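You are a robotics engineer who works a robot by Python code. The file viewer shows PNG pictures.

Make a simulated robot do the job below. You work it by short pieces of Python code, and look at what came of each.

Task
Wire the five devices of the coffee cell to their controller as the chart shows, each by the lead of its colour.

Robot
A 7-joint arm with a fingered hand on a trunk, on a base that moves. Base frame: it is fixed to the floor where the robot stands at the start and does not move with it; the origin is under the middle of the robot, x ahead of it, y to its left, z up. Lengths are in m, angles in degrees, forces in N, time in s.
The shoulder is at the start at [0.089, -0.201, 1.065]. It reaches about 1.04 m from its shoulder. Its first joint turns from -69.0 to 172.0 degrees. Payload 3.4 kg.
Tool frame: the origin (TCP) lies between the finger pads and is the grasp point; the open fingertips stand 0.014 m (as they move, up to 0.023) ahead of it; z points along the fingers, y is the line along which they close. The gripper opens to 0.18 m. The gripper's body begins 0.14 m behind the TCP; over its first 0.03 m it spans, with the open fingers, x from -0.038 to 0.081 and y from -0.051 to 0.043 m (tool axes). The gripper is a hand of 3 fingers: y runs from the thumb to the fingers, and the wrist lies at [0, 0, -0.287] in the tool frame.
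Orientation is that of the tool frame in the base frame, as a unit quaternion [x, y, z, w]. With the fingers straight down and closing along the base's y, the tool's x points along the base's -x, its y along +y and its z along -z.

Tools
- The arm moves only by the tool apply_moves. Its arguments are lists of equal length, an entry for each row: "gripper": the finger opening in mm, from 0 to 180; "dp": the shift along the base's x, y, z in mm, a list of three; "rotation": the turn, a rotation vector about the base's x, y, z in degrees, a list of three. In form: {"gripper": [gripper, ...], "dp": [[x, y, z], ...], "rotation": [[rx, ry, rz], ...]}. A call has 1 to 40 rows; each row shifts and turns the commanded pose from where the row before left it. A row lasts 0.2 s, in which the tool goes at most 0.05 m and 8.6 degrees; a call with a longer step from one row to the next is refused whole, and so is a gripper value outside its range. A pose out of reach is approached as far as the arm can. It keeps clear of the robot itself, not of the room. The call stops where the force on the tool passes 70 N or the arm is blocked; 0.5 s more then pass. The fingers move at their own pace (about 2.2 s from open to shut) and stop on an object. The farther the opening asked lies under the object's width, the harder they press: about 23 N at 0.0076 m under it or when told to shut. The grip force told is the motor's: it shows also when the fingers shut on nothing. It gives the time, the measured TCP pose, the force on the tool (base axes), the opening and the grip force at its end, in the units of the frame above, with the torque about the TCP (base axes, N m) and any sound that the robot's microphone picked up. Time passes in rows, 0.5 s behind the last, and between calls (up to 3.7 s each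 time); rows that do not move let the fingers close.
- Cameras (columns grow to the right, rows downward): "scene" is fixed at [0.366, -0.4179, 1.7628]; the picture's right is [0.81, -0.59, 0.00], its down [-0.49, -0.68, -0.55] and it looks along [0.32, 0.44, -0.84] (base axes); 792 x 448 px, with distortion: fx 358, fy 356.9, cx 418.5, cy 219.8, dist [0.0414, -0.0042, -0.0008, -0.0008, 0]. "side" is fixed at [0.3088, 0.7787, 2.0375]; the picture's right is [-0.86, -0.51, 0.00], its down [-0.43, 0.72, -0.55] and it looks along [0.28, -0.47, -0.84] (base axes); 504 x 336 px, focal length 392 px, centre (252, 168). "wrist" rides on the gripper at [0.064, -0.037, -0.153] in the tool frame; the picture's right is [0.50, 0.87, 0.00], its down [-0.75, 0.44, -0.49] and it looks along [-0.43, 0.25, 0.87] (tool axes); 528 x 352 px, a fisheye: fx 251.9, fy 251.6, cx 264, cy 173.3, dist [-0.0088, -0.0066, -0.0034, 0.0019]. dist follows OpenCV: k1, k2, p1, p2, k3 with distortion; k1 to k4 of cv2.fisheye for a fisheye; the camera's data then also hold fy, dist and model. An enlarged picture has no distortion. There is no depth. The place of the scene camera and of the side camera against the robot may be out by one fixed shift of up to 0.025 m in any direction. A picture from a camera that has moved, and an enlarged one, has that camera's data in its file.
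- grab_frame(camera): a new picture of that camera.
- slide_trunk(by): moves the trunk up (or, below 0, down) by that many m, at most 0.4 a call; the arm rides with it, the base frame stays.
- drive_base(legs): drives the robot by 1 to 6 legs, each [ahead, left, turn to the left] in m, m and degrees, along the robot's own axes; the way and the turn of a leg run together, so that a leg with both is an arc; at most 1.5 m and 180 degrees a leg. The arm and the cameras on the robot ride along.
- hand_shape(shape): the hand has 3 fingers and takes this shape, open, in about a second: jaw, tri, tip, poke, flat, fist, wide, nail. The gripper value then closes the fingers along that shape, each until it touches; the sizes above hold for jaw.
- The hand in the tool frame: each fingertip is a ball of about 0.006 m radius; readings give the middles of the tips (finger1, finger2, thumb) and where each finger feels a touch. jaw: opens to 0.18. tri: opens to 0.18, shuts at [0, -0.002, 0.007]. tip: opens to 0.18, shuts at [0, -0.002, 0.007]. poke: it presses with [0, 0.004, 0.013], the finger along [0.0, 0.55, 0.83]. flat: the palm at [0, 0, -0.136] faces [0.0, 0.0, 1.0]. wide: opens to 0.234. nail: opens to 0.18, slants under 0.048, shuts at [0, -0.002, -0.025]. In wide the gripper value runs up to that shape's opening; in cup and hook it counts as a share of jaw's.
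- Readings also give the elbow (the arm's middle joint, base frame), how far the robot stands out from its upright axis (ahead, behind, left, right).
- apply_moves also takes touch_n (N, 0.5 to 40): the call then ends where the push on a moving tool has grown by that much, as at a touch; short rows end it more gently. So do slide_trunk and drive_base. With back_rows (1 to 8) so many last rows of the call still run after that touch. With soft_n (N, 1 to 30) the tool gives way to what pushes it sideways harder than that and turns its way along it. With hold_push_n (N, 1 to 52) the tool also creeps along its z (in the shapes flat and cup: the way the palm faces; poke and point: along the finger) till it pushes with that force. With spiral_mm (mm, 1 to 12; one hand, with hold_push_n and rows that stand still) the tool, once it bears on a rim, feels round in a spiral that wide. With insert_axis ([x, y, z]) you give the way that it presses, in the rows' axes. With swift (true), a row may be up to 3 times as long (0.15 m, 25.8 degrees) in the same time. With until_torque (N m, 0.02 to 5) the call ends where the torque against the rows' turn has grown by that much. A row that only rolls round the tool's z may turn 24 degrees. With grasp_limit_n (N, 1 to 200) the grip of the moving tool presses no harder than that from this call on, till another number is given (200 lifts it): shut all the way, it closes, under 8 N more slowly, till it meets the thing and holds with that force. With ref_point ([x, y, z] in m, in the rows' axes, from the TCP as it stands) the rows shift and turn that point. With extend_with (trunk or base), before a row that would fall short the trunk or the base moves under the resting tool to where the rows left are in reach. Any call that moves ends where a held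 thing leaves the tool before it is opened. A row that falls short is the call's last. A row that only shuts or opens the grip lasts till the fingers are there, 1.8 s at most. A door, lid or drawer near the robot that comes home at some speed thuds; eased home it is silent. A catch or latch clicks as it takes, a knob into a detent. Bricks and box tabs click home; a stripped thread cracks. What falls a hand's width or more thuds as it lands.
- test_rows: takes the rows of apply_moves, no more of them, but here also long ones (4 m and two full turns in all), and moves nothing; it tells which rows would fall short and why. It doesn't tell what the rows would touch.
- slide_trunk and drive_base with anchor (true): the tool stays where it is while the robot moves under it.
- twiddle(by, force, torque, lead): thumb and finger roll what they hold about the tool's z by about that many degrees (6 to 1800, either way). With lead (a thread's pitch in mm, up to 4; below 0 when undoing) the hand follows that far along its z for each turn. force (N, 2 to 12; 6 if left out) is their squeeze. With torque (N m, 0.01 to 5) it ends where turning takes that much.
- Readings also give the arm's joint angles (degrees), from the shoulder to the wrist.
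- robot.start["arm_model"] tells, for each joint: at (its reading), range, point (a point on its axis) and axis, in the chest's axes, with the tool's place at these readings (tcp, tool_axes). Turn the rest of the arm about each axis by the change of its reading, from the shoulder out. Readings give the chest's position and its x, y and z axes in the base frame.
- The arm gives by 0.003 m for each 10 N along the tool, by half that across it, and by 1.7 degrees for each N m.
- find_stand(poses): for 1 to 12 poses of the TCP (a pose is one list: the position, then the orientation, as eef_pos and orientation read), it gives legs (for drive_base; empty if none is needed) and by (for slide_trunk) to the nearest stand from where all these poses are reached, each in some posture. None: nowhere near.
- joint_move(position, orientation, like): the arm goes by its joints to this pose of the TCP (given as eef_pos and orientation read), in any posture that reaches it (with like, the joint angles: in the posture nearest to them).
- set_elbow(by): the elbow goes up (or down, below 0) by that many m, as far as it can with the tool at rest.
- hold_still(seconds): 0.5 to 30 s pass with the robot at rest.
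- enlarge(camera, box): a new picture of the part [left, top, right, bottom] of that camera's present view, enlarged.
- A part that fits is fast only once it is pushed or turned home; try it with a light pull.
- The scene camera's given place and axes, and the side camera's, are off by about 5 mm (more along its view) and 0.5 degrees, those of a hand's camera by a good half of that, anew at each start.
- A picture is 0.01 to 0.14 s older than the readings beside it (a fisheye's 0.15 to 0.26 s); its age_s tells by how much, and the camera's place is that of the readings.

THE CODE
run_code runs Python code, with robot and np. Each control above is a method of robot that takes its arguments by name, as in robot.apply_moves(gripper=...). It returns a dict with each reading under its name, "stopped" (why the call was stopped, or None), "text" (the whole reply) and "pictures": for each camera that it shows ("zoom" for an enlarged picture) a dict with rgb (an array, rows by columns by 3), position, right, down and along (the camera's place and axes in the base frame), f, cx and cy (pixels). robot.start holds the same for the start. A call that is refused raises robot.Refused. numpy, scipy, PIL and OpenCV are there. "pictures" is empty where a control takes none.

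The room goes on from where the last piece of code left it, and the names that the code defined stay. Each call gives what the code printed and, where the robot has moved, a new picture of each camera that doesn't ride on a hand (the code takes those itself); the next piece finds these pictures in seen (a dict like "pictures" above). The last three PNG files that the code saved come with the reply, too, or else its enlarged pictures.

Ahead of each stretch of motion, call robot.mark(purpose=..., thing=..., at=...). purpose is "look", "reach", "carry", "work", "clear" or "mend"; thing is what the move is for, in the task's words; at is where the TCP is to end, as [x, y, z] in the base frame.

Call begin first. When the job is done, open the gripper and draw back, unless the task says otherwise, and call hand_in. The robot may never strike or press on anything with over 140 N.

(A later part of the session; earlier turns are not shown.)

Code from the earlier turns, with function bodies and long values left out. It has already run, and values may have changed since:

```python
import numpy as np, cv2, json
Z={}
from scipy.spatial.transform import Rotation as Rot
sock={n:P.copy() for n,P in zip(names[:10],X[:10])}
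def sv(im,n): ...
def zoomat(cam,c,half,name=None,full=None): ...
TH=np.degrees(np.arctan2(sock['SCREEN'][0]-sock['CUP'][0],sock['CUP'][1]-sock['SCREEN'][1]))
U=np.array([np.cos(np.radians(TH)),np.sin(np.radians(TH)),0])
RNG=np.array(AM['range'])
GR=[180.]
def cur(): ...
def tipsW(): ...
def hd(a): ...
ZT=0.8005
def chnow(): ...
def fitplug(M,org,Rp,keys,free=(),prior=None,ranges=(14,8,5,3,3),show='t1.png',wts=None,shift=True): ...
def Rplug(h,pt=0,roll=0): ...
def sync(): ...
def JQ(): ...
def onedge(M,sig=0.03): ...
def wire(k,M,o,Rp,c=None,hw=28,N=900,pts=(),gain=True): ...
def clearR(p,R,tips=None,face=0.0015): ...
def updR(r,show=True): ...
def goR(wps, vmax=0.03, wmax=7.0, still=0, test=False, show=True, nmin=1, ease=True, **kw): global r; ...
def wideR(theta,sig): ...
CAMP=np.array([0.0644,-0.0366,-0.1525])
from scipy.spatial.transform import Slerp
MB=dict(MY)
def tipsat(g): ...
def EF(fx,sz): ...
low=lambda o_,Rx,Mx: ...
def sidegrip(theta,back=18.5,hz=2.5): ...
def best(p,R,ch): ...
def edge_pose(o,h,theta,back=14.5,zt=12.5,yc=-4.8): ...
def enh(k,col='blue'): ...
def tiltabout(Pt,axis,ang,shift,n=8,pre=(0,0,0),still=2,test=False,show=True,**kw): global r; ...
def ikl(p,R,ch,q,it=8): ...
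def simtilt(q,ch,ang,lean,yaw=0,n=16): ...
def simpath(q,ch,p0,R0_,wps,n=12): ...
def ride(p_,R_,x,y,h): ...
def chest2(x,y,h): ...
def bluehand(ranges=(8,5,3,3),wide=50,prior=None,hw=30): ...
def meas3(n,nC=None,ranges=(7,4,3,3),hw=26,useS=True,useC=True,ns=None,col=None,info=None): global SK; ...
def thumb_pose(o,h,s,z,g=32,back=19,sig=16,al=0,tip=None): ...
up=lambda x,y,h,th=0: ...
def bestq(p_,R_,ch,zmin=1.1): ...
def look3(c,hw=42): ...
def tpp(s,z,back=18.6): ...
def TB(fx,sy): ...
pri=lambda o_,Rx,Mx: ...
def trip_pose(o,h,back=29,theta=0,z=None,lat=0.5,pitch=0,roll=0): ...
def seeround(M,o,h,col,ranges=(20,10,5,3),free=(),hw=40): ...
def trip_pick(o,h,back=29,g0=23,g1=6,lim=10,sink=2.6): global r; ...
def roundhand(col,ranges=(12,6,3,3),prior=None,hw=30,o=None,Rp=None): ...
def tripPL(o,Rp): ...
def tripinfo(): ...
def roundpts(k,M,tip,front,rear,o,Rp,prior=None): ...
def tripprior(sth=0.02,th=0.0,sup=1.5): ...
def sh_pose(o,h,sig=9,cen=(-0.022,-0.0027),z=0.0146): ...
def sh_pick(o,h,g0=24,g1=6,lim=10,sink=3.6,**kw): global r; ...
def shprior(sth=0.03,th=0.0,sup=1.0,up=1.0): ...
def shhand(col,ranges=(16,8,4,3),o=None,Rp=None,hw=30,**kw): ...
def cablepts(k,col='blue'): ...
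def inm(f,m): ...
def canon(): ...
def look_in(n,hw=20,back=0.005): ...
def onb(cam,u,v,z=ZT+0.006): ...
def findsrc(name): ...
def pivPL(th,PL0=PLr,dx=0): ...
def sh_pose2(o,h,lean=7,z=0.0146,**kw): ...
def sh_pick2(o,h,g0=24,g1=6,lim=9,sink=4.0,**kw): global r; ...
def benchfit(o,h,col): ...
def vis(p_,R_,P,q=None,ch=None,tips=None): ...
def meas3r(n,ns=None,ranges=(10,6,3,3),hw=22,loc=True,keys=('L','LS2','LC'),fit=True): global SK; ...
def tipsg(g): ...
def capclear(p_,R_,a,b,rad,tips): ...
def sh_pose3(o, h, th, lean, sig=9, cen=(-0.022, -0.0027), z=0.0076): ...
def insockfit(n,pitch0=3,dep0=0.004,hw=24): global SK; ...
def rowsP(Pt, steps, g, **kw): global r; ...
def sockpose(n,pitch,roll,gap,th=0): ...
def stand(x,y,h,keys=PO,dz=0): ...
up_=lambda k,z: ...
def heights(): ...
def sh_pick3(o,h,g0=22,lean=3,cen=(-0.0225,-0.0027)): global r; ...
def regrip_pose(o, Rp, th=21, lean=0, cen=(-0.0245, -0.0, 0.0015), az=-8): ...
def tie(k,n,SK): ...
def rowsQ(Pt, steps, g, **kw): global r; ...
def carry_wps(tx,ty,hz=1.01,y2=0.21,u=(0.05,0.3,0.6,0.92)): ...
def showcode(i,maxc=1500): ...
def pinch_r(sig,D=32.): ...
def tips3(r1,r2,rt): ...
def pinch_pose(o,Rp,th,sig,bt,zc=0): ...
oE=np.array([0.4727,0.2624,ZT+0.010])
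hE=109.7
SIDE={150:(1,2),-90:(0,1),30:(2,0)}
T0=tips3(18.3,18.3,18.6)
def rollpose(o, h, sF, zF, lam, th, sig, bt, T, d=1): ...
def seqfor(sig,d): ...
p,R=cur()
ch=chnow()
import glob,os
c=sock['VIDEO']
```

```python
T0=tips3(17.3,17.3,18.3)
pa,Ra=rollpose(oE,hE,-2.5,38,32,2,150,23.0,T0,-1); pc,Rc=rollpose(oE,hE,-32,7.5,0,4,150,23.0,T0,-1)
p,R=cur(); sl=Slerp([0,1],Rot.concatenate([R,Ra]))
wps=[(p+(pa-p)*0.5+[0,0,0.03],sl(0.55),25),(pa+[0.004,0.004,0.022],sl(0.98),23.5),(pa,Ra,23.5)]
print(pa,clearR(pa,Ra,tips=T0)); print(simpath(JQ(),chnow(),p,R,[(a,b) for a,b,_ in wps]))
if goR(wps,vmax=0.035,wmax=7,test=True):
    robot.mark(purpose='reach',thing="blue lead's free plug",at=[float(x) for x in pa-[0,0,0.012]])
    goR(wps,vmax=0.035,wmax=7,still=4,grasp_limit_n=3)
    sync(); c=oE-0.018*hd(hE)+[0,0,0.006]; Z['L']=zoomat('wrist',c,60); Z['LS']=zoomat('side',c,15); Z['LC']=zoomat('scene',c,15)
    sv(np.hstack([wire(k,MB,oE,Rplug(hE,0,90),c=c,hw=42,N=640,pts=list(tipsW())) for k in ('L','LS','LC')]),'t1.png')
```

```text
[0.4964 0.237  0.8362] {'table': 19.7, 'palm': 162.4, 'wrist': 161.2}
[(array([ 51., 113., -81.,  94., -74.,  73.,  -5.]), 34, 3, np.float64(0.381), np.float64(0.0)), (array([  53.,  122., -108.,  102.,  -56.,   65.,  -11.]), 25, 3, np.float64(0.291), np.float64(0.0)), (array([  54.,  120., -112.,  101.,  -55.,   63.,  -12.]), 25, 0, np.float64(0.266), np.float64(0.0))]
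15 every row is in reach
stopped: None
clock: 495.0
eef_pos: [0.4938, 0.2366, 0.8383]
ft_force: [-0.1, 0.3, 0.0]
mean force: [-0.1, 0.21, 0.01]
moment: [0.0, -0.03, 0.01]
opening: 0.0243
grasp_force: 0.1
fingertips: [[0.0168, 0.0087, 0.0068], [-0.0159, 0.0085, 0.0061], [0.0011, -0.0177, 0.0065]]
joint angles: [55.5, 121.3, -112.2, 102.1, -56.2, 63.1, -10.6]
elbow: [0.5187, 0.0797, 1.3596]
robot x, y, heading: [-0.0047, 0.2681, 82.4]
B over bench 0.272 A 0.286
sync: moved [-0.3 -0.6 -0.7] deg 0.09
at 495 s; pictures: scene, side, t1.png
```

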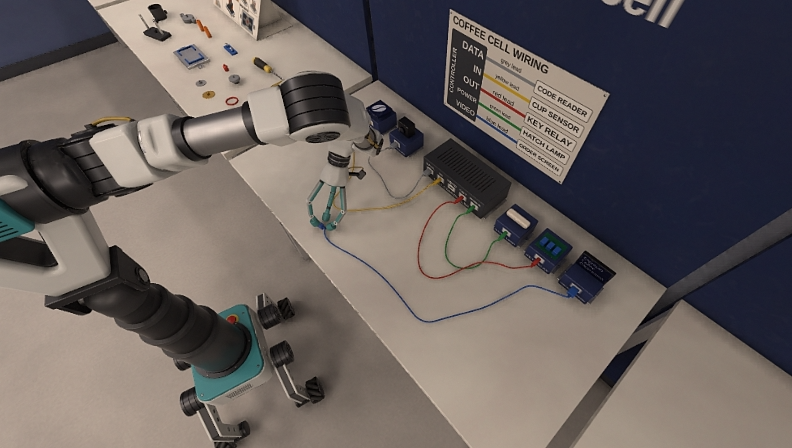

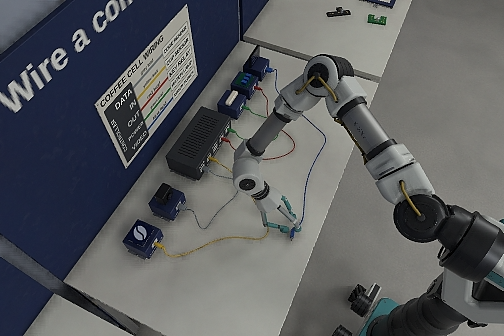

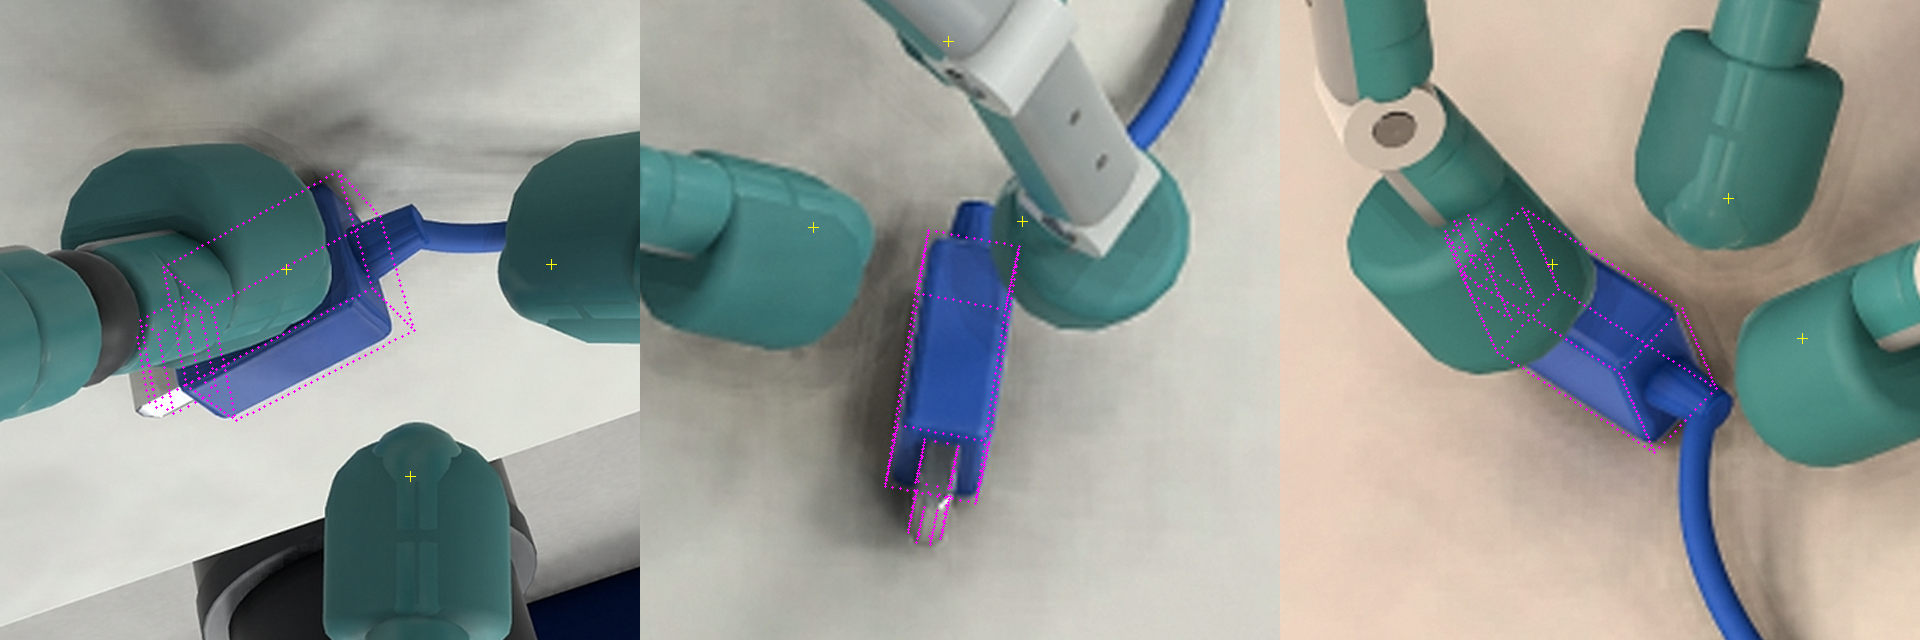

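```python
o1,R1,_=fitplug(MB,oE+0.002*hd(hE),Rplug(hE,0,90),[enh('L')],prior=onedge(MB,0.002),ranges=(10,6,4,3),show='t2.png')
print('vs fixed cams (ahead,left)',(o1-oE)@hd(hE)*1000,(o1-oE)@hd(hE+90)*1000)
o1f,R1f,_=fitplug(MB,o1,R1,[enh('L')],prior=lambda o_,Rx,Mx:[Rx.apply([1,0,0])[2]/0.005,Rx.apply([0,0,1])[2]/0.005],ranges=(4,3,3),show=None)
print('free height',(o1f-oE)@hd(hE)*1000,(o1f-oE)@hd(hE+90)*1000,(o1f[2]-ZT)*1000)
def tipsrel(o,h): return np.array([[(t-o)@hd(h),(t-o)@hd(h+90),t[2]-ZT] for t in tipsW()])*1000
print(tipsrel(o1,hE).round(1))
c=oE-0.018*hd(hE)+[0,0,0.006]
sv(wire('L',MB,o1,R1,c=c,hw=34,N=1000,pts=list(tipsW())),'t1.png')
print(findsrc('heights')); print(findsrc('depth')); print(findsrc('tipsW')); print(findsrc('sync')); print(findsrc('cur'))
```

```text
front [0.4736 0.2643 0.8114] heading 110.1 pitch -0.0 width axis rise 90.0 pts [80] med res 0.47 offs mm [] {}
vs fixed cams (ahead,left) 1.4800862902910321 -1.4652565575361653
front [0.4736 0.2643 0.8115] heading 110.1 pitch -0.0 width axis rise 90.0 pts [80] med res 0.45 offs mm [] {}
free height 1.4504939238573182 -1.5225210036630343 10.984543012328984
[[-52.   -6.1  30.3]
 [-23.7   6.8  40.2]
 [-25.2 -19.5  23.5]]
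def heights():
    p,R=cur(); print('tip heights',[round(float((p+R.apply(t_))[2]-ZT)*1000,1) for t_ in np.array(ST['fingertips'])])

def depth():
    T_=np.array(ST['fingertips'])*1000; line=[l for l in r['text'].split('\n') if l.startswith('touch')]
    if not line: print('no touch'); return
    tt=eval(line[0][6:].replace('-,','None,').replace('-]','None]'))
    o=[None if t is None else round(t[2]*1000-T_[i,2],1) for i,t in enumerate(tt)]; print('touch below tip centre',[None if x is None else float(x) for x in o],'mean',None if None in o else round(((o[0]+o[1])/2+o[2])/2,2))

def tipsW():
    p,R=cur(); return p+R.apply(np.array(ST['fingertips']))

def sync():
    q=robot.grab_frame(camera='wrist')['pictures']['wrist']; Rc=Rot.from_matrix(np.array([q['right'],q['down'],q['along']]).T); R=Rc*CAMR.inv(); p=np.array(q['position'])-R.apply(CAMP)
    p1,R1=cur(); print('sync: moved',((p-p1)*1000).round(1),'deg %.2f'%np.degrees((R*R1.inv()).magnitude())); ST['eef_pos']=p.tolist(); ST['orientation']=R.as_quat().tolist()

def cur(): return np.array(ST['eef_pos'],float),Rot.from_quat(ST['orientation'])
at 495 s; pictures: t2.png, t1.png
```

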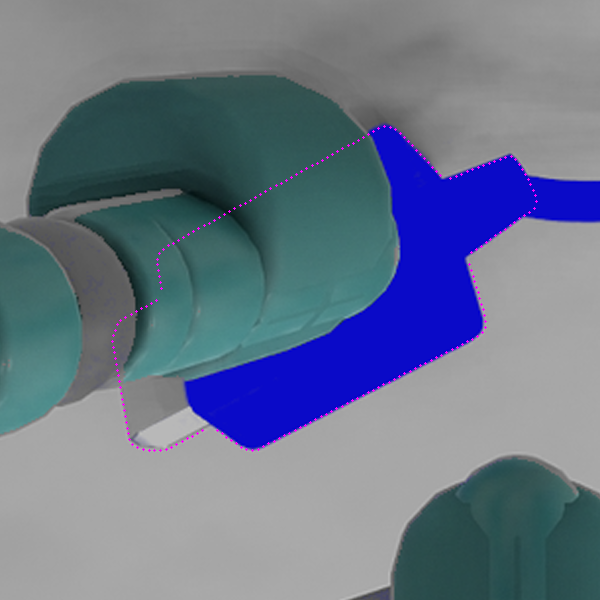

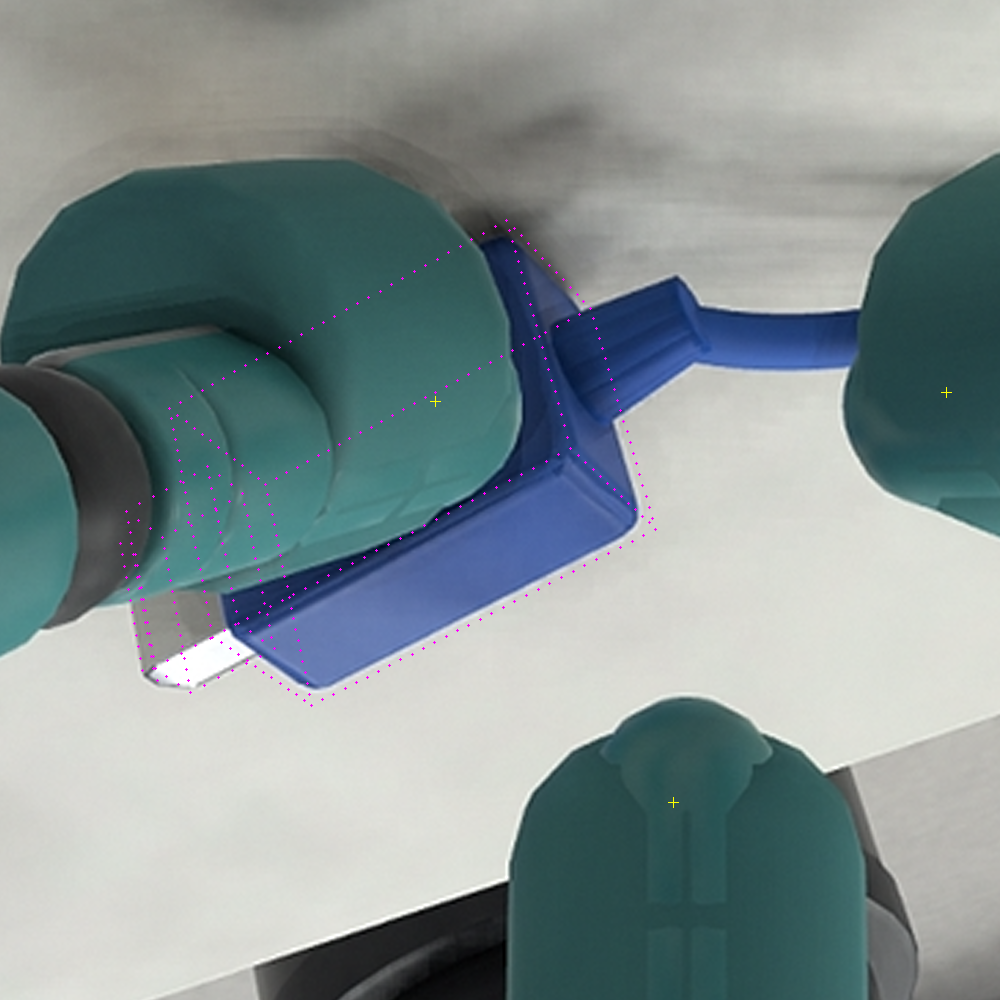

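```python
oE=o1.copy(); hE=110.0; T0=tips3(18.1,18.1,18.2); T0[:,2]=0.0066
def tn():
    p,R=cur(); return np.array([[(t-oE)@hd(hE),(t-oE)@hd(hE+90),t[2]-ZT] for t in p+R.apply(T0)])*1000
print(tn().round(1))
P=lambda s,z,lam=32,th=2:rollpose(oE,hE,-s,z,lam,th,150,23.3,T0,-1)
robot.mark(purpose='reach',thing="blue lead's free plug",at=[float(x) for x in P(2.5,26.5)[0]])
p,R=cur(); tg=[P(3.2,36)[0],P(2.5,32.5)[0],P(2.5,30)[0]]+[P(2.5,z)[0] for z in (28.8,27.9,27.1,26.4,25.7,25.0,24.3,23.6)]
dp=np.diff(np.vstack([p]+tg),axis=0)*1000; rv=np.zeros_like(dp); rv[0]=(P(0,0)[1]*R.inv()).as_rotvec(degrees=True); print(rv[0])
r=robot.apply_moves(gripper=[GR[0]]*len(dp),dp=dp.tolist(),rotation=rv.tolist(),touch_n=1.5); updR(r); print(r['stopped'],[l for l in r['text'].split('\n') if l.startswith('touch')])
sync(); print(tn().round(1))
c=oE-0.018*hd(hE)+[0,0,0.004]; Z['L']=zoomat('wrist',c,60); Z['LS']=zoomat('side',c,15); Z['LC']=zoomat('scene',c,15)
sv(np.hstack([wire(k,MB,oE,Rplug(hE,0,90),c=c,hw=36,N=640,pts=list(cur()[0]+cur()[1].apply(T0))) for k in ('L','LS','LC')]),'t1.png')
```

```text
[[-51.3  -5.2  31. ]
 [-24.1   7.6  40. ]
 [-24.1 -19.2  23.5]]
[-0.1072  0.3226  0.0952]
stopped: stopped in row 10: the force on the tool changed by as much as was asked; the commanded pose now lies on the row's line, as far along as the tool got
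clock: 497.6
eef_pos: [0.4996, 0.24, 0.8252]
ft_force: [0.3, 0.1, 0.9]
moment: [-0.01, 0.04, -0.01]
opening: 0.0245
grasp_force: 0.0
fingertips: [[0.0168, 0.0087, 0.0068], [-0.0158, 0.0096, 0.0067], [0.0011, -0.0177, 0.0065]]
touch: [-, [-0.0179, 0.0069, 0.0138], -]
joint angles: [57.3, 118.9, -114.3, 99.7, -56.1, 63.1, -10.7]
elbow: [0.5246, 0.0834, 1.3476]
robot x, y, heading: [-0.0047, 0.2681, 82.4]
B over bench 0.257 A 0.271
stopped in row 10: the force on the tool changed by as much as was asked; the commanded pose now lies on the row's line, as far along as the tool got ['touch: [-, [-0.0179, 0.0069, 0.0138], -]']
sync: moved [-0.8 -1.4 -1.2] deg 0.23
[[-50.6 -11.1  17.4]
 [-23.5   1.7  26.5]
 [-23.5 -24.9   9.7]]
at 498 s; pictures: scene, side, t1.png
```

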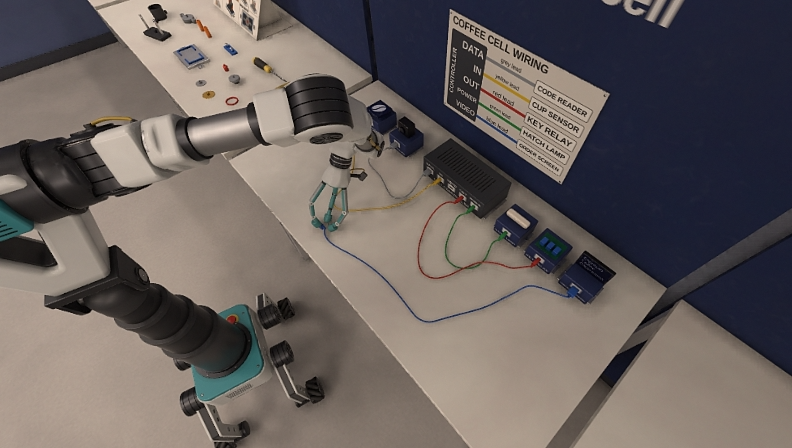

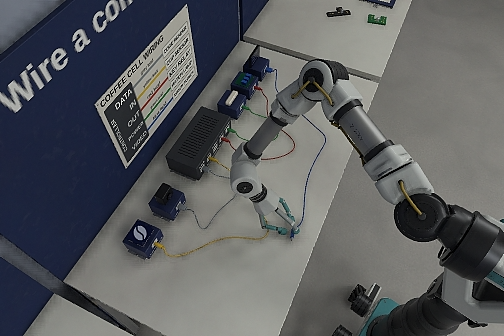

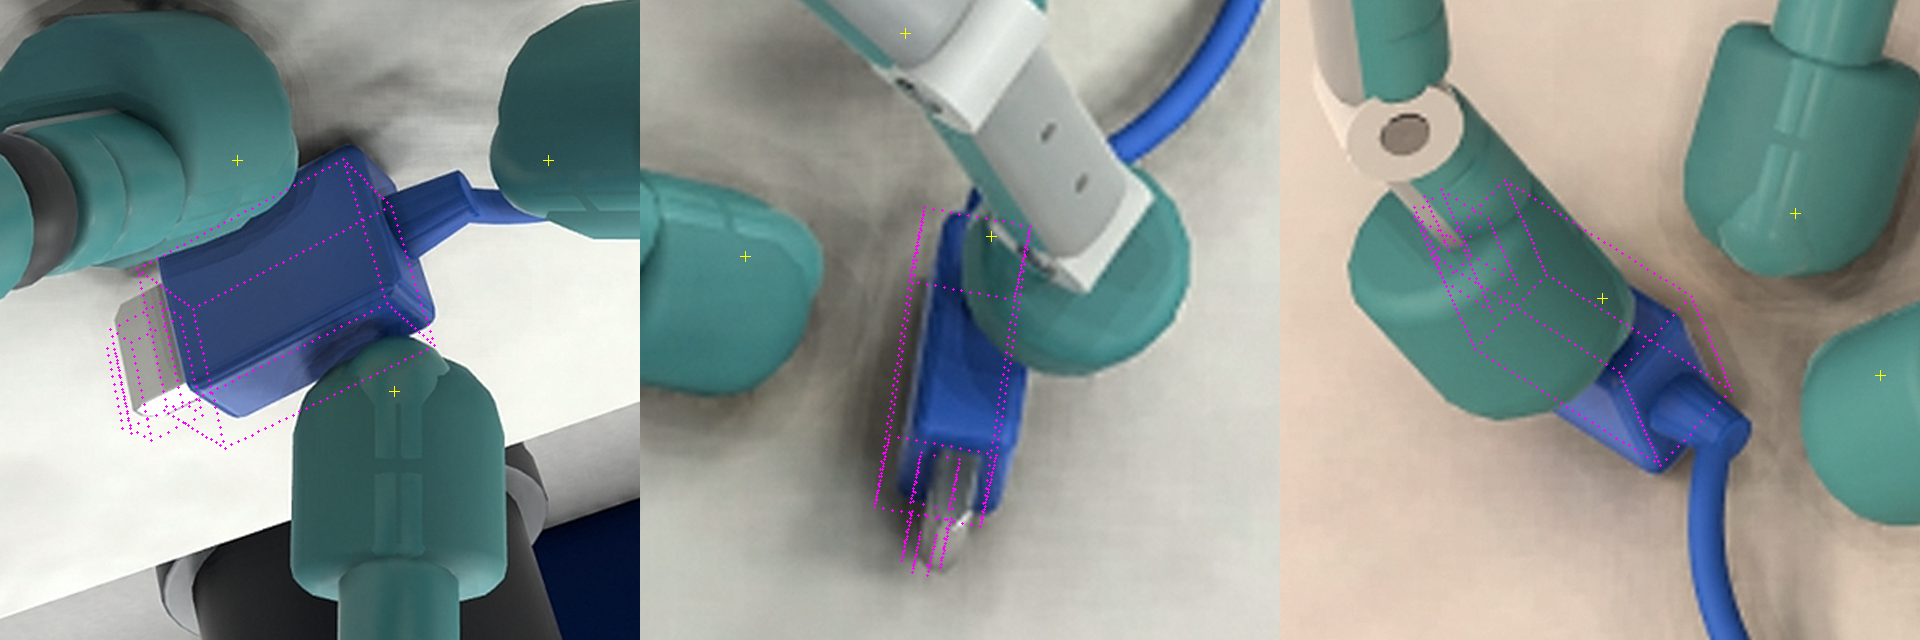

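```python
pr=lambda o_,Rx,Mx:[Rx.apply([1,0,0])[2]/0.03,Rx.apply([0,0,1])[2]/0.1]
o2,R2_,_=fitplug(MB,oE+0.001*hd(hE+90)-[0,0,0.001],Rplug(hE,0,90),[enh('L')],prior=pr,ranges=(14,8,4,3,3),show='t2.png')
print(R2_.as_euler('ZYX',degrees=True),(o2-oE)@hd(hE)*1000,(o2-oE)@hd(hE+90)*1000,(o2[2]-ZT)*1000)
p,R=cur()
print('tips rel',np.array([[(t-o2)@hd(hE),(t-o2)@hd(hE+90),t[2]-o2[2]+0.01] for t in p+R.apply(np.vstack([T0,[-0.0179,0.0069,0.0138]]))]).round(4)*1000)
for k in ('LS','LC'):
    o3,R3,_=fitplug(MB,np.array([0.4727,0.2624,ZT+0.010]),Rplug(hE,0,90),[enh(k)],prior=onedge(MB,0.05),ranges=(4,3,3),show=None); print(R3.as_euler('ZYX',degrees=True))
sv(wire('L',MB,o2,R2_,c=c,hw=30,N=1000,pts=list(p+R.apply(np.vstack([T0,[-0.0179,0.0069,0.0138]])))),'t1.png')
print(r['text'])
```

```text
front [0.4769 0.2624 0.8109] heading 112.7 pitch -1.9 width axis rise 87.3 pts [88] med res 0.45 offs mm [] {}
[112.6712   1.9081  88.0235] -2.9358938919290383 -2.515361932809423 10.404927009646126
tips rel [[-47.7  -8.6  17. ]
 [-20.5   4.2  26.1]
 [-20.6 -22.4   9.3]
 [-17.3   7.3  19.6]]
front [0.4721 0.2623 0.8105] heading 109.3 pitch -0.1 width axis rise 89.5 pts [46] med res 0.26 offs mm [] {}
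[109.2505   0.0582  89.4993]
front [0.4723 0.2625 0.8107] heading 109.9 pitch 0.3 width axis rise 89.0 pts [42] med res 0.22 offs mm [] {}
[109.9352  -0.2863  89.0127]
clock: 497.6
eef_pos: [0.4996, 0.24, 0.8252]
orientation: [0.9, -0.335, -0.223, 0.167]
ft_force: [0.3, 0.1, 0.9]
moment: [-0.01, 0.04, -0.01]
opening: 0.0245
grasp_force: 0.0
shape: jaw
fingertips: [[0.0168, 0.0087, 0.0068], [-0.0158, 0.0096, 0.0067], [0.0011, -0.0177, 0.0065]]
touch: [-, [-0.0179, 0.0069, 0.0138], -]
joint angles: [57.3, 118.9, -114.3, 99.7, -56.1, 63.1, -10.7]
elbow: [0.5246, 0.0834, 1.3476]
joints allow a turn about the tool's z of: [270.0, -170.0]
trunk travel left (down, up): [-0.375, 0.168]
robot x, y, heading: [-0.0047, 0.2681, 82.4]
stands out: [0.282, 0.277, 0.271, 0.751]
chest position: [0.0016, 0.276, 1.2685]
chest axes: [[0.1304, 0.9912, -0.0239], [-0.9914, 0.1306, 0.0065], [0.0096, 0.0229, 0.9997]]
stopped in row 10: the force on the tool changed by as much as was asked; the commanded pose now lies on the row's line, as far along as the tool got
at 498 s; pictures: t2.png, t1.png
```

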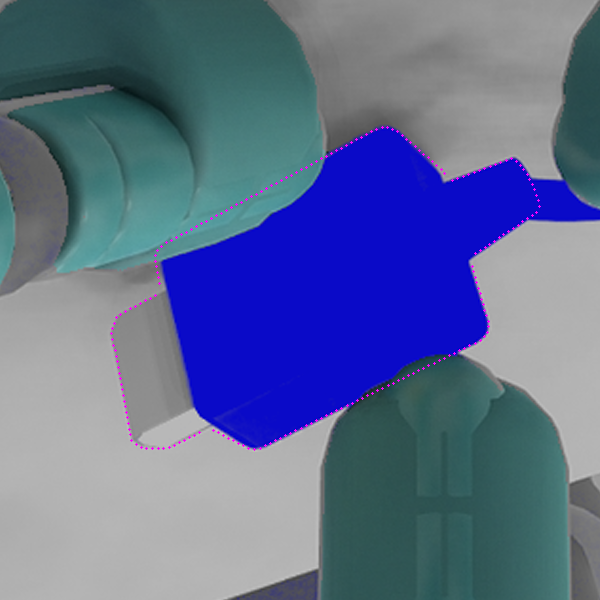

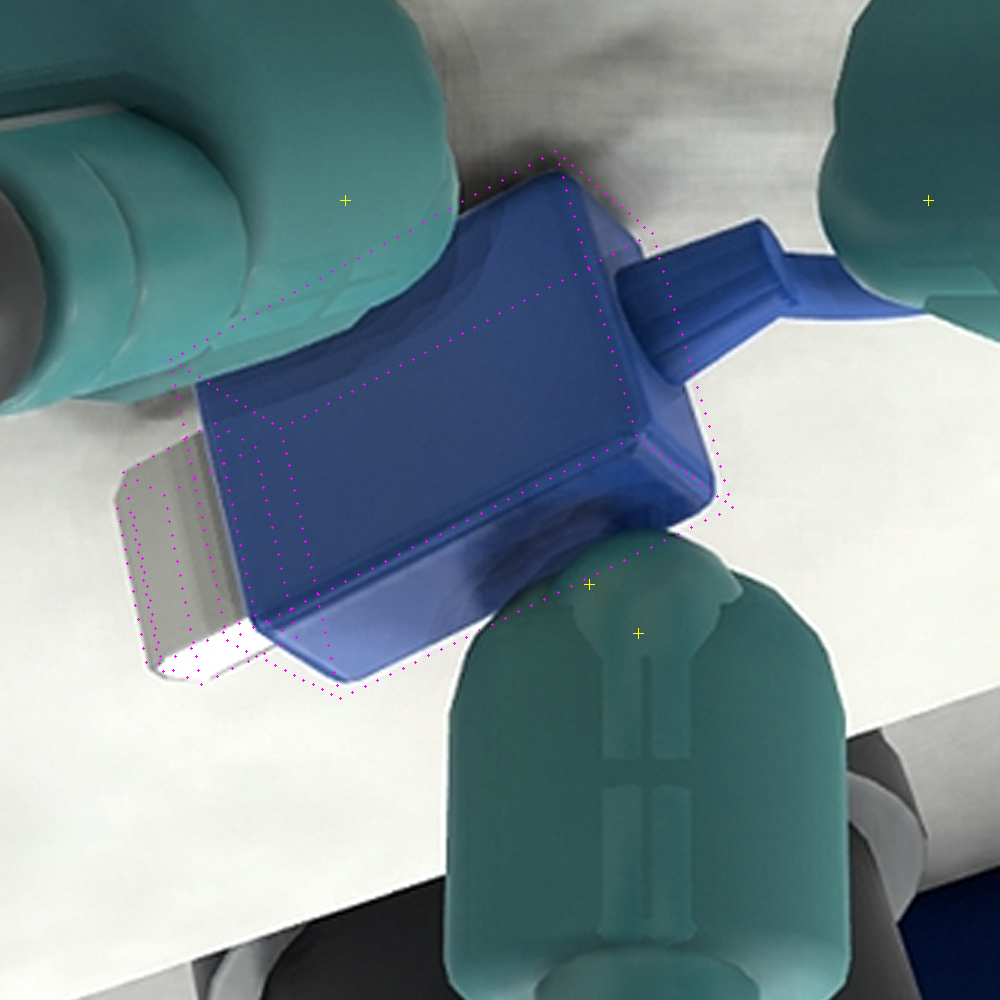

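```python
pr=lambda o_,Rx,Mx:[Rx.apply([1,0,0])[2]/0.002,Rx.apply([0,0,1])[2]/0.002,(Rx.apply([1,0,0])@hd(hE+90))/0.01]
o2,R2_,_=fitplug(MB,o2,Rplug(hE,0,90),[enh('L')],prior=pr,ranges=(6,4,3,3),show='t2.png')
print('tips rel',np.array([[(t-o2)@hd(hE),(t-o2)@hd(hE+90),t[2]-o2[2]+0.01] for t in p+R.apply(np.vstack([T0,[-0.0179,0.0069,0.0138]]))]).round(4)*1000)
o3,R3,_=fitplug(MB,o2,Rplug(hE,0,90),['L'],prior=pr,ranges=(4,3,3),show=None)
print('tips rel',np.array([[(t-o3)@hd(hE),(t-o3)@hd(hE+90),t[2]-o3[2]+0.01] for t in p+R.apply(T0)]).round(4)*1000)
sv(wire('L',MB,o2,R2_,c=c,hw=30,N=1000,pts=list(p+R.apply(T0))),'t1.png')
print(CAMP, (R*Rplug(hE,0,32).inv()*Rplug(hE,0,32)).as_quat(), np.degrees((R*P(0,0)[1].inv()).as_rotvec()))
```

```text
front [0.4757 0.2624 0.8102] heading 110.1 pitch -0.0 width axis rise 90.0 pts [89] med res 0.67 offs mm [] {}
tips rel [[-48.2  -9.7  17.7]
 [-21.    3.1  26.7]
 [-21.  -23.5  10. ]
 [-17.8   6.2  20.3]]
front [0.4754 0.2625 0.8099] heading 110.0 pitch -0.0 width axis rise 90.0 pts [93] med res 0.73 offs mm [] {}
tips rel [[-48.3  -9.9  18. ]
 [-21.1   2.8  27. ]
 [-21.2 -23.8  10.3]]
[ 0.0644 -0.0366 -0.1525] [-0.9007  0.3338  0.2217 -0.1677] [-0.3911  0.1208  0.001 ]
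at 498 s; pictures: t2.png, t1.png
```

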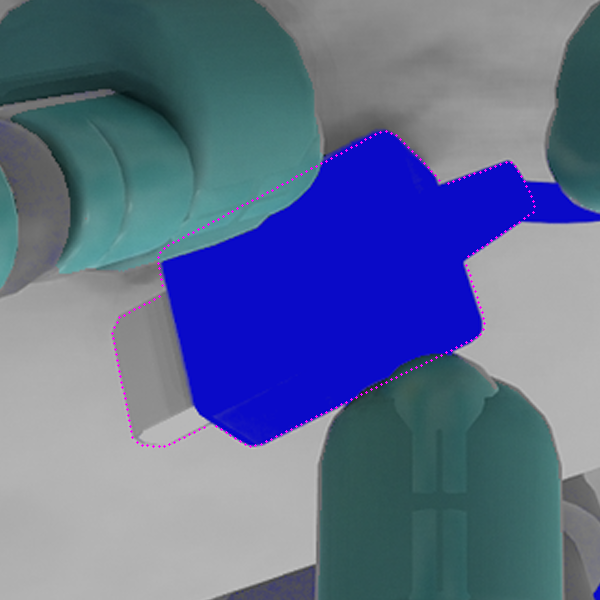

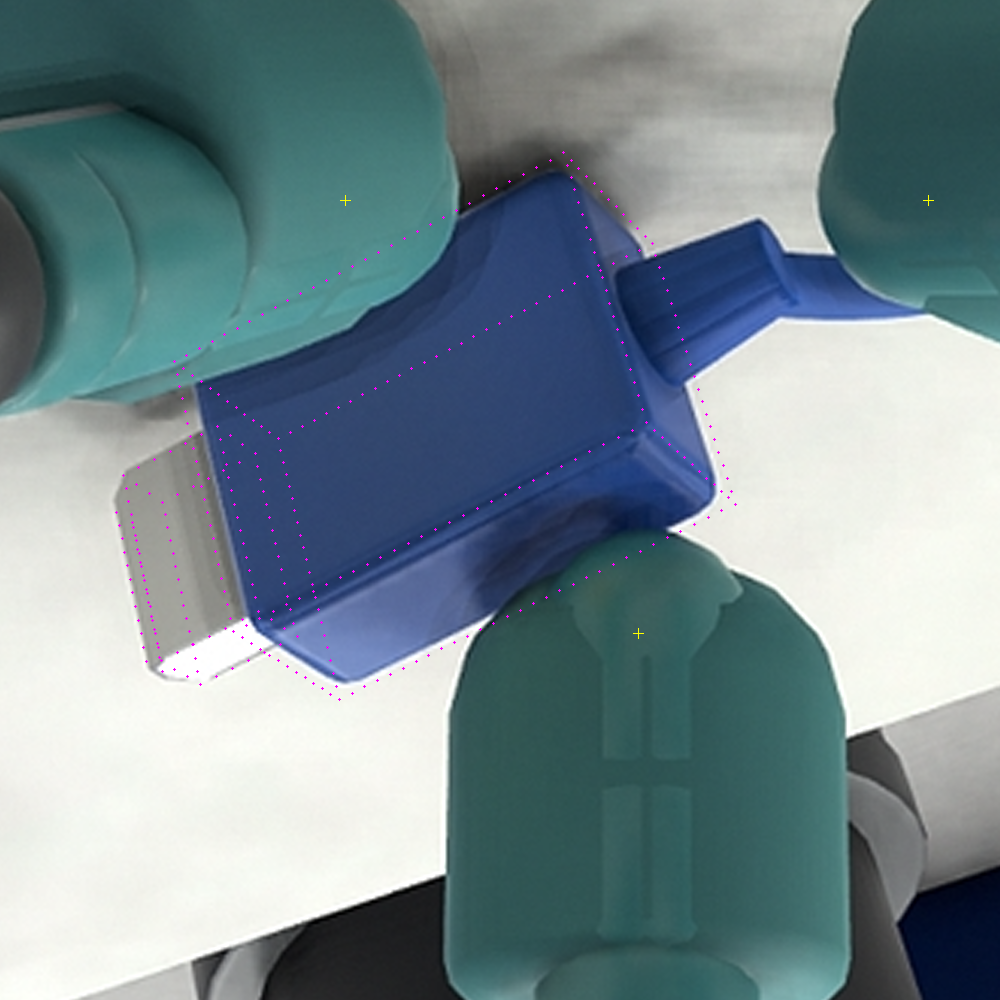

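```python
oE=o2.copy(); oE[2]=ZT+0.010; zb=26.7+ (o2[2]-ZT-0.010)*1000   # finger height at the touch, in this reading's frame
print(tn().round(1),zb)
dz0=zb-26.7
def arc(ph,a0=3.7,lam0=32.):
    de=np.interp(ph,[0,45,70,90],[1.2,1.7,1.2,0.8]); lam=lam0; f=np.radians(ph)
    for _ in range(5):
        a=a0+6.3*np.radians(ph-(lam0-lam)); b=26.7-de; s=6-a*np.cos(f)+b*np.sin(f); z=a*np.sin(f)+b*np.cos(f)
        zt=max(7.8,z-31.3*np.sin(np.radians(lam0))); lam=np.degrees(np.arcsin((z-zt)/31.3))
    return s,z,lam
for ph in range(0,91,15): print(ph,np.round(arc(ph),1))
def Pq(s,z,lam,th=2,bt=23.5): return rollpose(oE,hE,-s,z+dz0,lam,th,150,bt,T0,-1)
def runposes(L,still=0,g=None,**kw):
    global r
    p,R=cur(); Ps=[p]+[a for a,b in L]; Rs=[R]+[b for a,b in L]
    dp=(np.diff(Ps,axis=0)*1000).tolist()+[[0,0,0]]*still; ro=[(b*a.inv()).as_rotvec(degrees=True).tolist() for a,b in zip(Rs[:-1],Rs[1:])]+[[0,0,0]]*still
    gg=[GR[0]]*len(dp) if g is None else list(map(float,g))+[float(g[-1])]*(len(dp)-len(g))
    r=robot.apply_moves(gripper=gg,dp=dp,rotation=ro,**kw); GR[0]=gg[-1]; updR(r)
L=[Pq(3.0,28.0,32,bt=21.1),Pq(2.6,28.2,32,bt=22.6),Pq(2.3,27.4,32),Pq(2.3,26.2,32),Pq(*arc(0))]+[Pq(*arc(ph)) for ph in (4,10,17,24,31,38,45,51,57,62)]
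robot.mark(purpose='work',thing='roll the blue plug flat between the fingertips',at=[float(x) for x in Pq(32,7.5,0)[0]])
runposes(L,still=3,grasp_limit_n=3)
sync(); print(tn().round(1))
c=oE-0.018*hd(hE)+0.010*hd(hE+90); Z['L']=zoomat('wrist',c,60); Z['LS']=zoomat('side',c,15); Z['LC']=zoomat('scene',c,15)
sv(np.hstack([wire(k,None,oE,Rplug(hE,0,90),c=c,hw=36,N=640,pts=list(cur()[0]+cur()[1].apply(T0))) for k in ('L','LS','LC')]),'t1.png')
```

```text
[[-48.2  -9.7  17.4]
 [-21.    3.1  26.5]
 [-21.  -23.5   9.7]] 26.423042043730977
0 [ 2.3 25.5 32. ]
15 [ 7.4 25.9 32. ]
30 [12.5 25.3 32. ]
45 [17.7 23.7 30.5]
60 [23.2 20.9 24.7]
75 [28.1 16.5 16.1]
90 [31.9 10.7  5.2]
stopped: None
clock: 501.3
eef_pos: [0.4807, 0.2291, 0.821]
ft_force: [-0.6, -0.2, 0.2]
mean force: [0.0, -0.09, 0.06]
moment: [0.01, 0.01, -0.02]
opening: 0.0242
grasp_force: 0.1
fingertips: [[0.0168, 0.0087, 0.0068], [-0.0163, 0.0089, 0.0071], [0.0011, -0.0177, 0.0065]]
joint angles: [55.1, 125.1, -114.4, 109.9, -63.3, 51.6, -6.0]
elbow: [0.5042, 0.0589, 1.3742]
robot x, y, heading: [-0.0047, 0.2681, 82.4]
B over bench 0.275 A 0.287
sync: moved [-0.4 -0.9 -0.1] deg 0.20
[[-51.6  10.3  13.8]
 [-24.5  24.3  20.9]
 [-24.4  -4.5   8.3]]
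at 501 s; pictures: scene, side, t1.png
```

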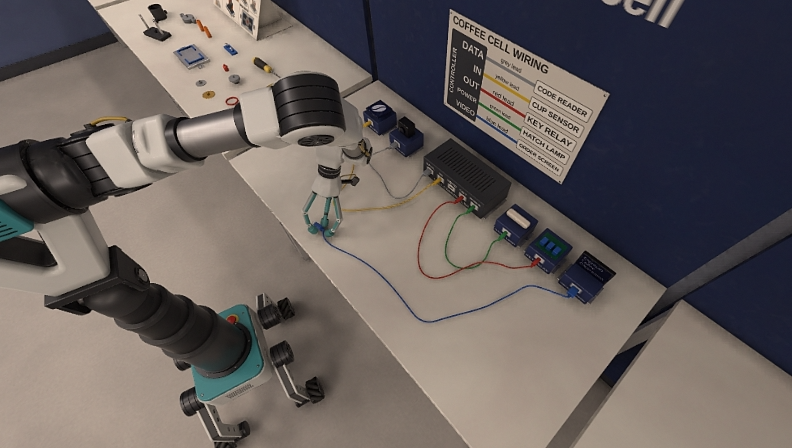

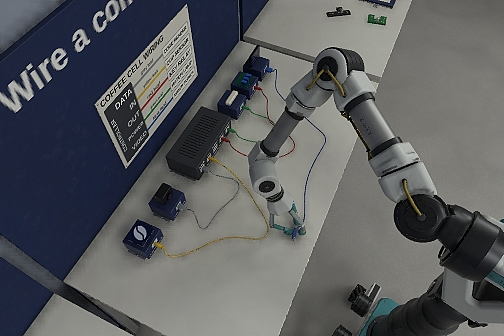

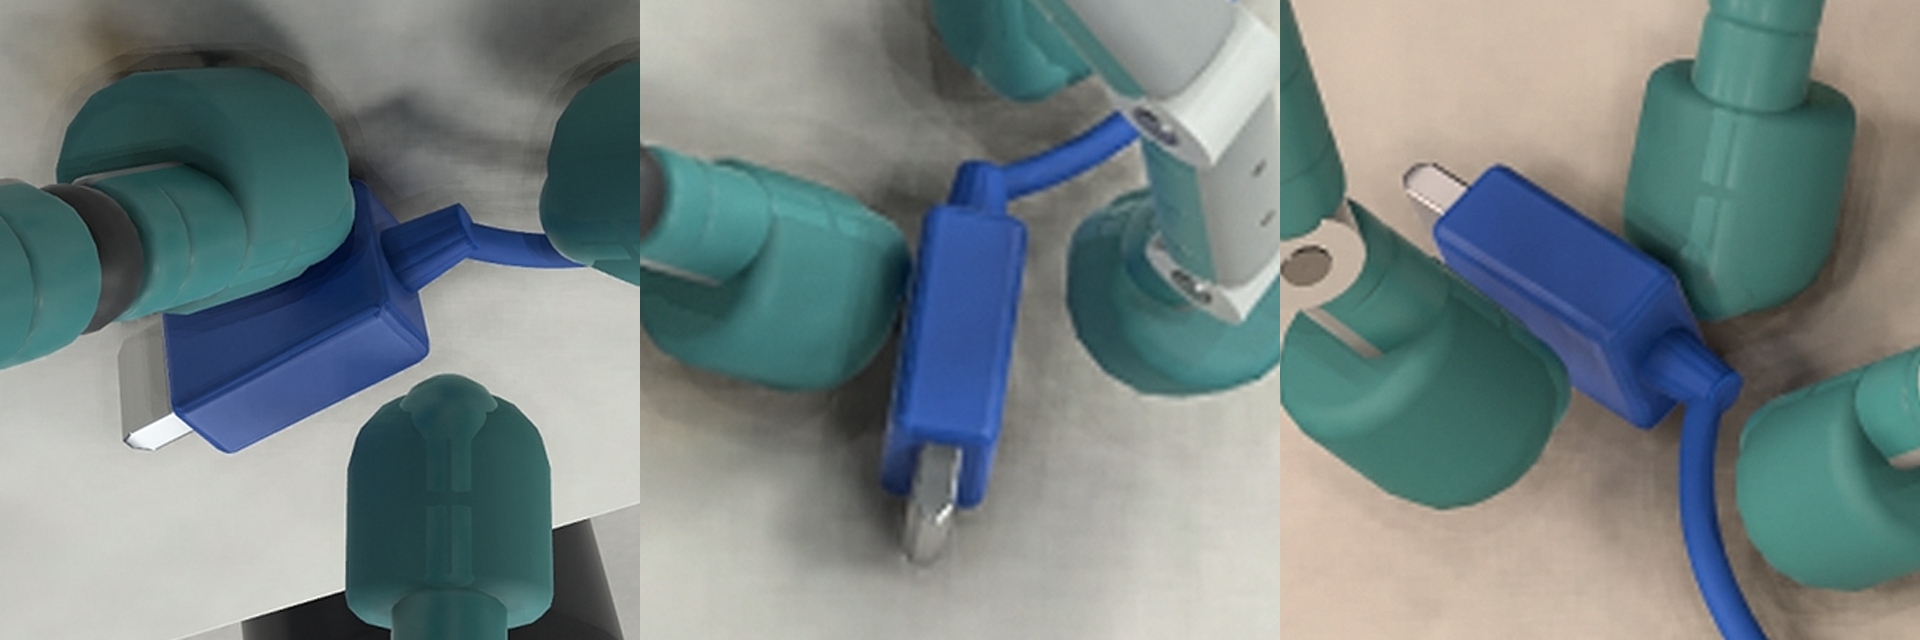

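```python
ims=[]
for k in ('B1','B2','b1s','b2s','b2c'):
    im=Z[k]['rgb']; ims.append(cv2.resize(im,(int(im.shape[1]*380/im.shape[0]),380)))
sv(np.hstack(ims),'t2.png')
og=oE+0.0075*hd(hE+90)
pr2=lambda o_,Rx,Mx:[Rx.apply([1,0,0])[2]/0.002,Rx.apply([0,0,1])[2]/0.002]
o3,R3,_=fitplug(MB,og,Rplug(hE,0,90),[enh('L')],prior=pr2,ranges=(16,8,4,3),show='t1.png')
p,R=cur(); h3=R3.as_euler('ZYX',degrees=True)[0]
print('tips rel',np.array([[(t-o3)@hd(h3),(t-o3)@hd(h3+90),t[2]-o3[2]+0.01] for t in p+R.apply(T0)]).round(4)*1000)
for k in ('LS','LC'):
    o4,R4,_=fitplug(MB,np.array([0.4727,0.2624,ZT+0.010])+0.007*hd(hE+90),Rplug(hE,0,90),[enh(k)],prior=onedge(MB,0.05),ranges=(8,4,3,3),show=None); print(R4.as_euler('ZYX',degrees=True))
print([k for k in robot.start.keys()]); print(r['text'])
```

```text
front [0.4694 0.2583 0.8106] heading 109.9 pitch -0.0 width axis rise 90.0 pts [93] med res 0.31 offs mm [] {}
tips rel [[-49.9   2.8  13.7]
 [-22.8  16.8  20.9]
 [-22.7 -12.    8.3]]
front [0.4663 0.2595 0.8105] heading 109.9 pitch -0.9 width axis rise 89.0 pts [58] med res 0.15 offs mm [] {}
[109.9226   0.9312  89.5272]
front [0.4664 0.2597 0.8108] heading 110.5 pitch 0.6 width axis rise 89.3 pts [53] med res 0.21 offs mm [] {}
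[110.503   -0.6069  90.3366]
['stopped', 'text', 'clock', 'eef_pos', 'orientation', 'ft_force', 'moment', 'opening', 'grasp_force', 'shape', 'fingertips', 'joint angles', 'elbow', 'trunk travel left (down, up)', 'robot x, y, heading', 'stands out', 'chest position', 'chest axes', 'pictures', 'arm_model']
clock: 501.3
eef_pos: [0.4807, 0.2291, 0.821]
orientation: [0.918, -0.339, -0.169, 0.117]
ft_force: [-0.6, -0.2, 0.2]
mean force: [0.0, -0.09, 0.06]
moment: [0.01, 0.01, -0.02]
opening: 0.0242
grasp_force: 0.1
shape: jaw
fingertips: [[0.0168, 0.0087, 0.0068], [-0.0163, 0.0089, 0.0071], [0.0011, -0.0177, 0.0065]]
joint angles: [55.1, 125.1, -114.4, 109.9, -63.3, 51.6, -6.0]
elbow: [0.5042, 0.0589, 1.3742]
joints allow a turn about the tool's z of: [280.0, -170.0]
trunk travel left (down, up): [-0.375, 0.168]
robot x, y, heading: [-0.0047, 0.2681, 82.4]
stands out: [0.281, 0.277, 0.271, 0.705]
chest position: [0.0013, 0.2758, 1.2685]
chest axes: [[0.1304, 0.9912, -0.0238], [-0.9914, 0.1306, 0.0063], [0.0094, 0.0227, 0.9997]]
at 501 s; pictures: t1.png
```

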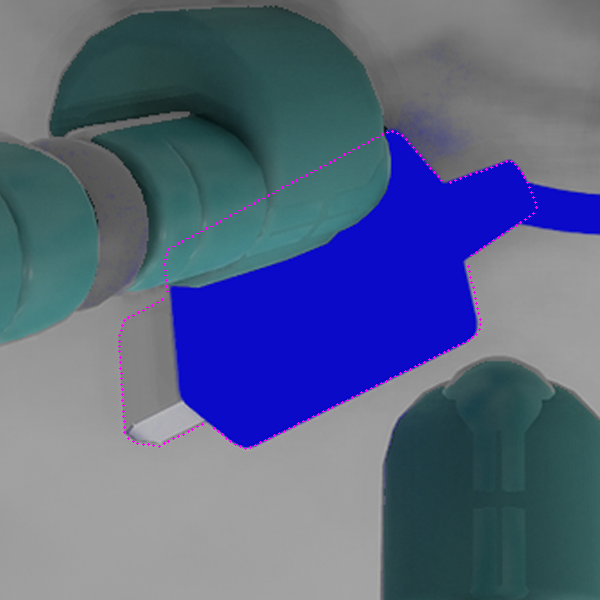

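View t2.png

```text
The path t2.png is not an absolute path, it should start with `/`. Maybe you meant /t2.png?
```

```python
sv(np.hstack(ims)[:, :],'t3.png'); print(np.hstack(ims).shape, os.getcwd())
```

```text
(380, 3056, 3) /workdir/runs/start0
at 501 s; pictures: none, as the robot has not moved
```

```python
W_=[cv2.resize(Z[k]['rgb'],(600,400)) for k in ('B1','B2','b1s','b1c','b2s','b2c')]
sv(np.vstack([np.hstack(W_[:3]),np.hstack(W_[3:])]),'t1.png')
```

```text
at 501 s; pictures: t1.png
```

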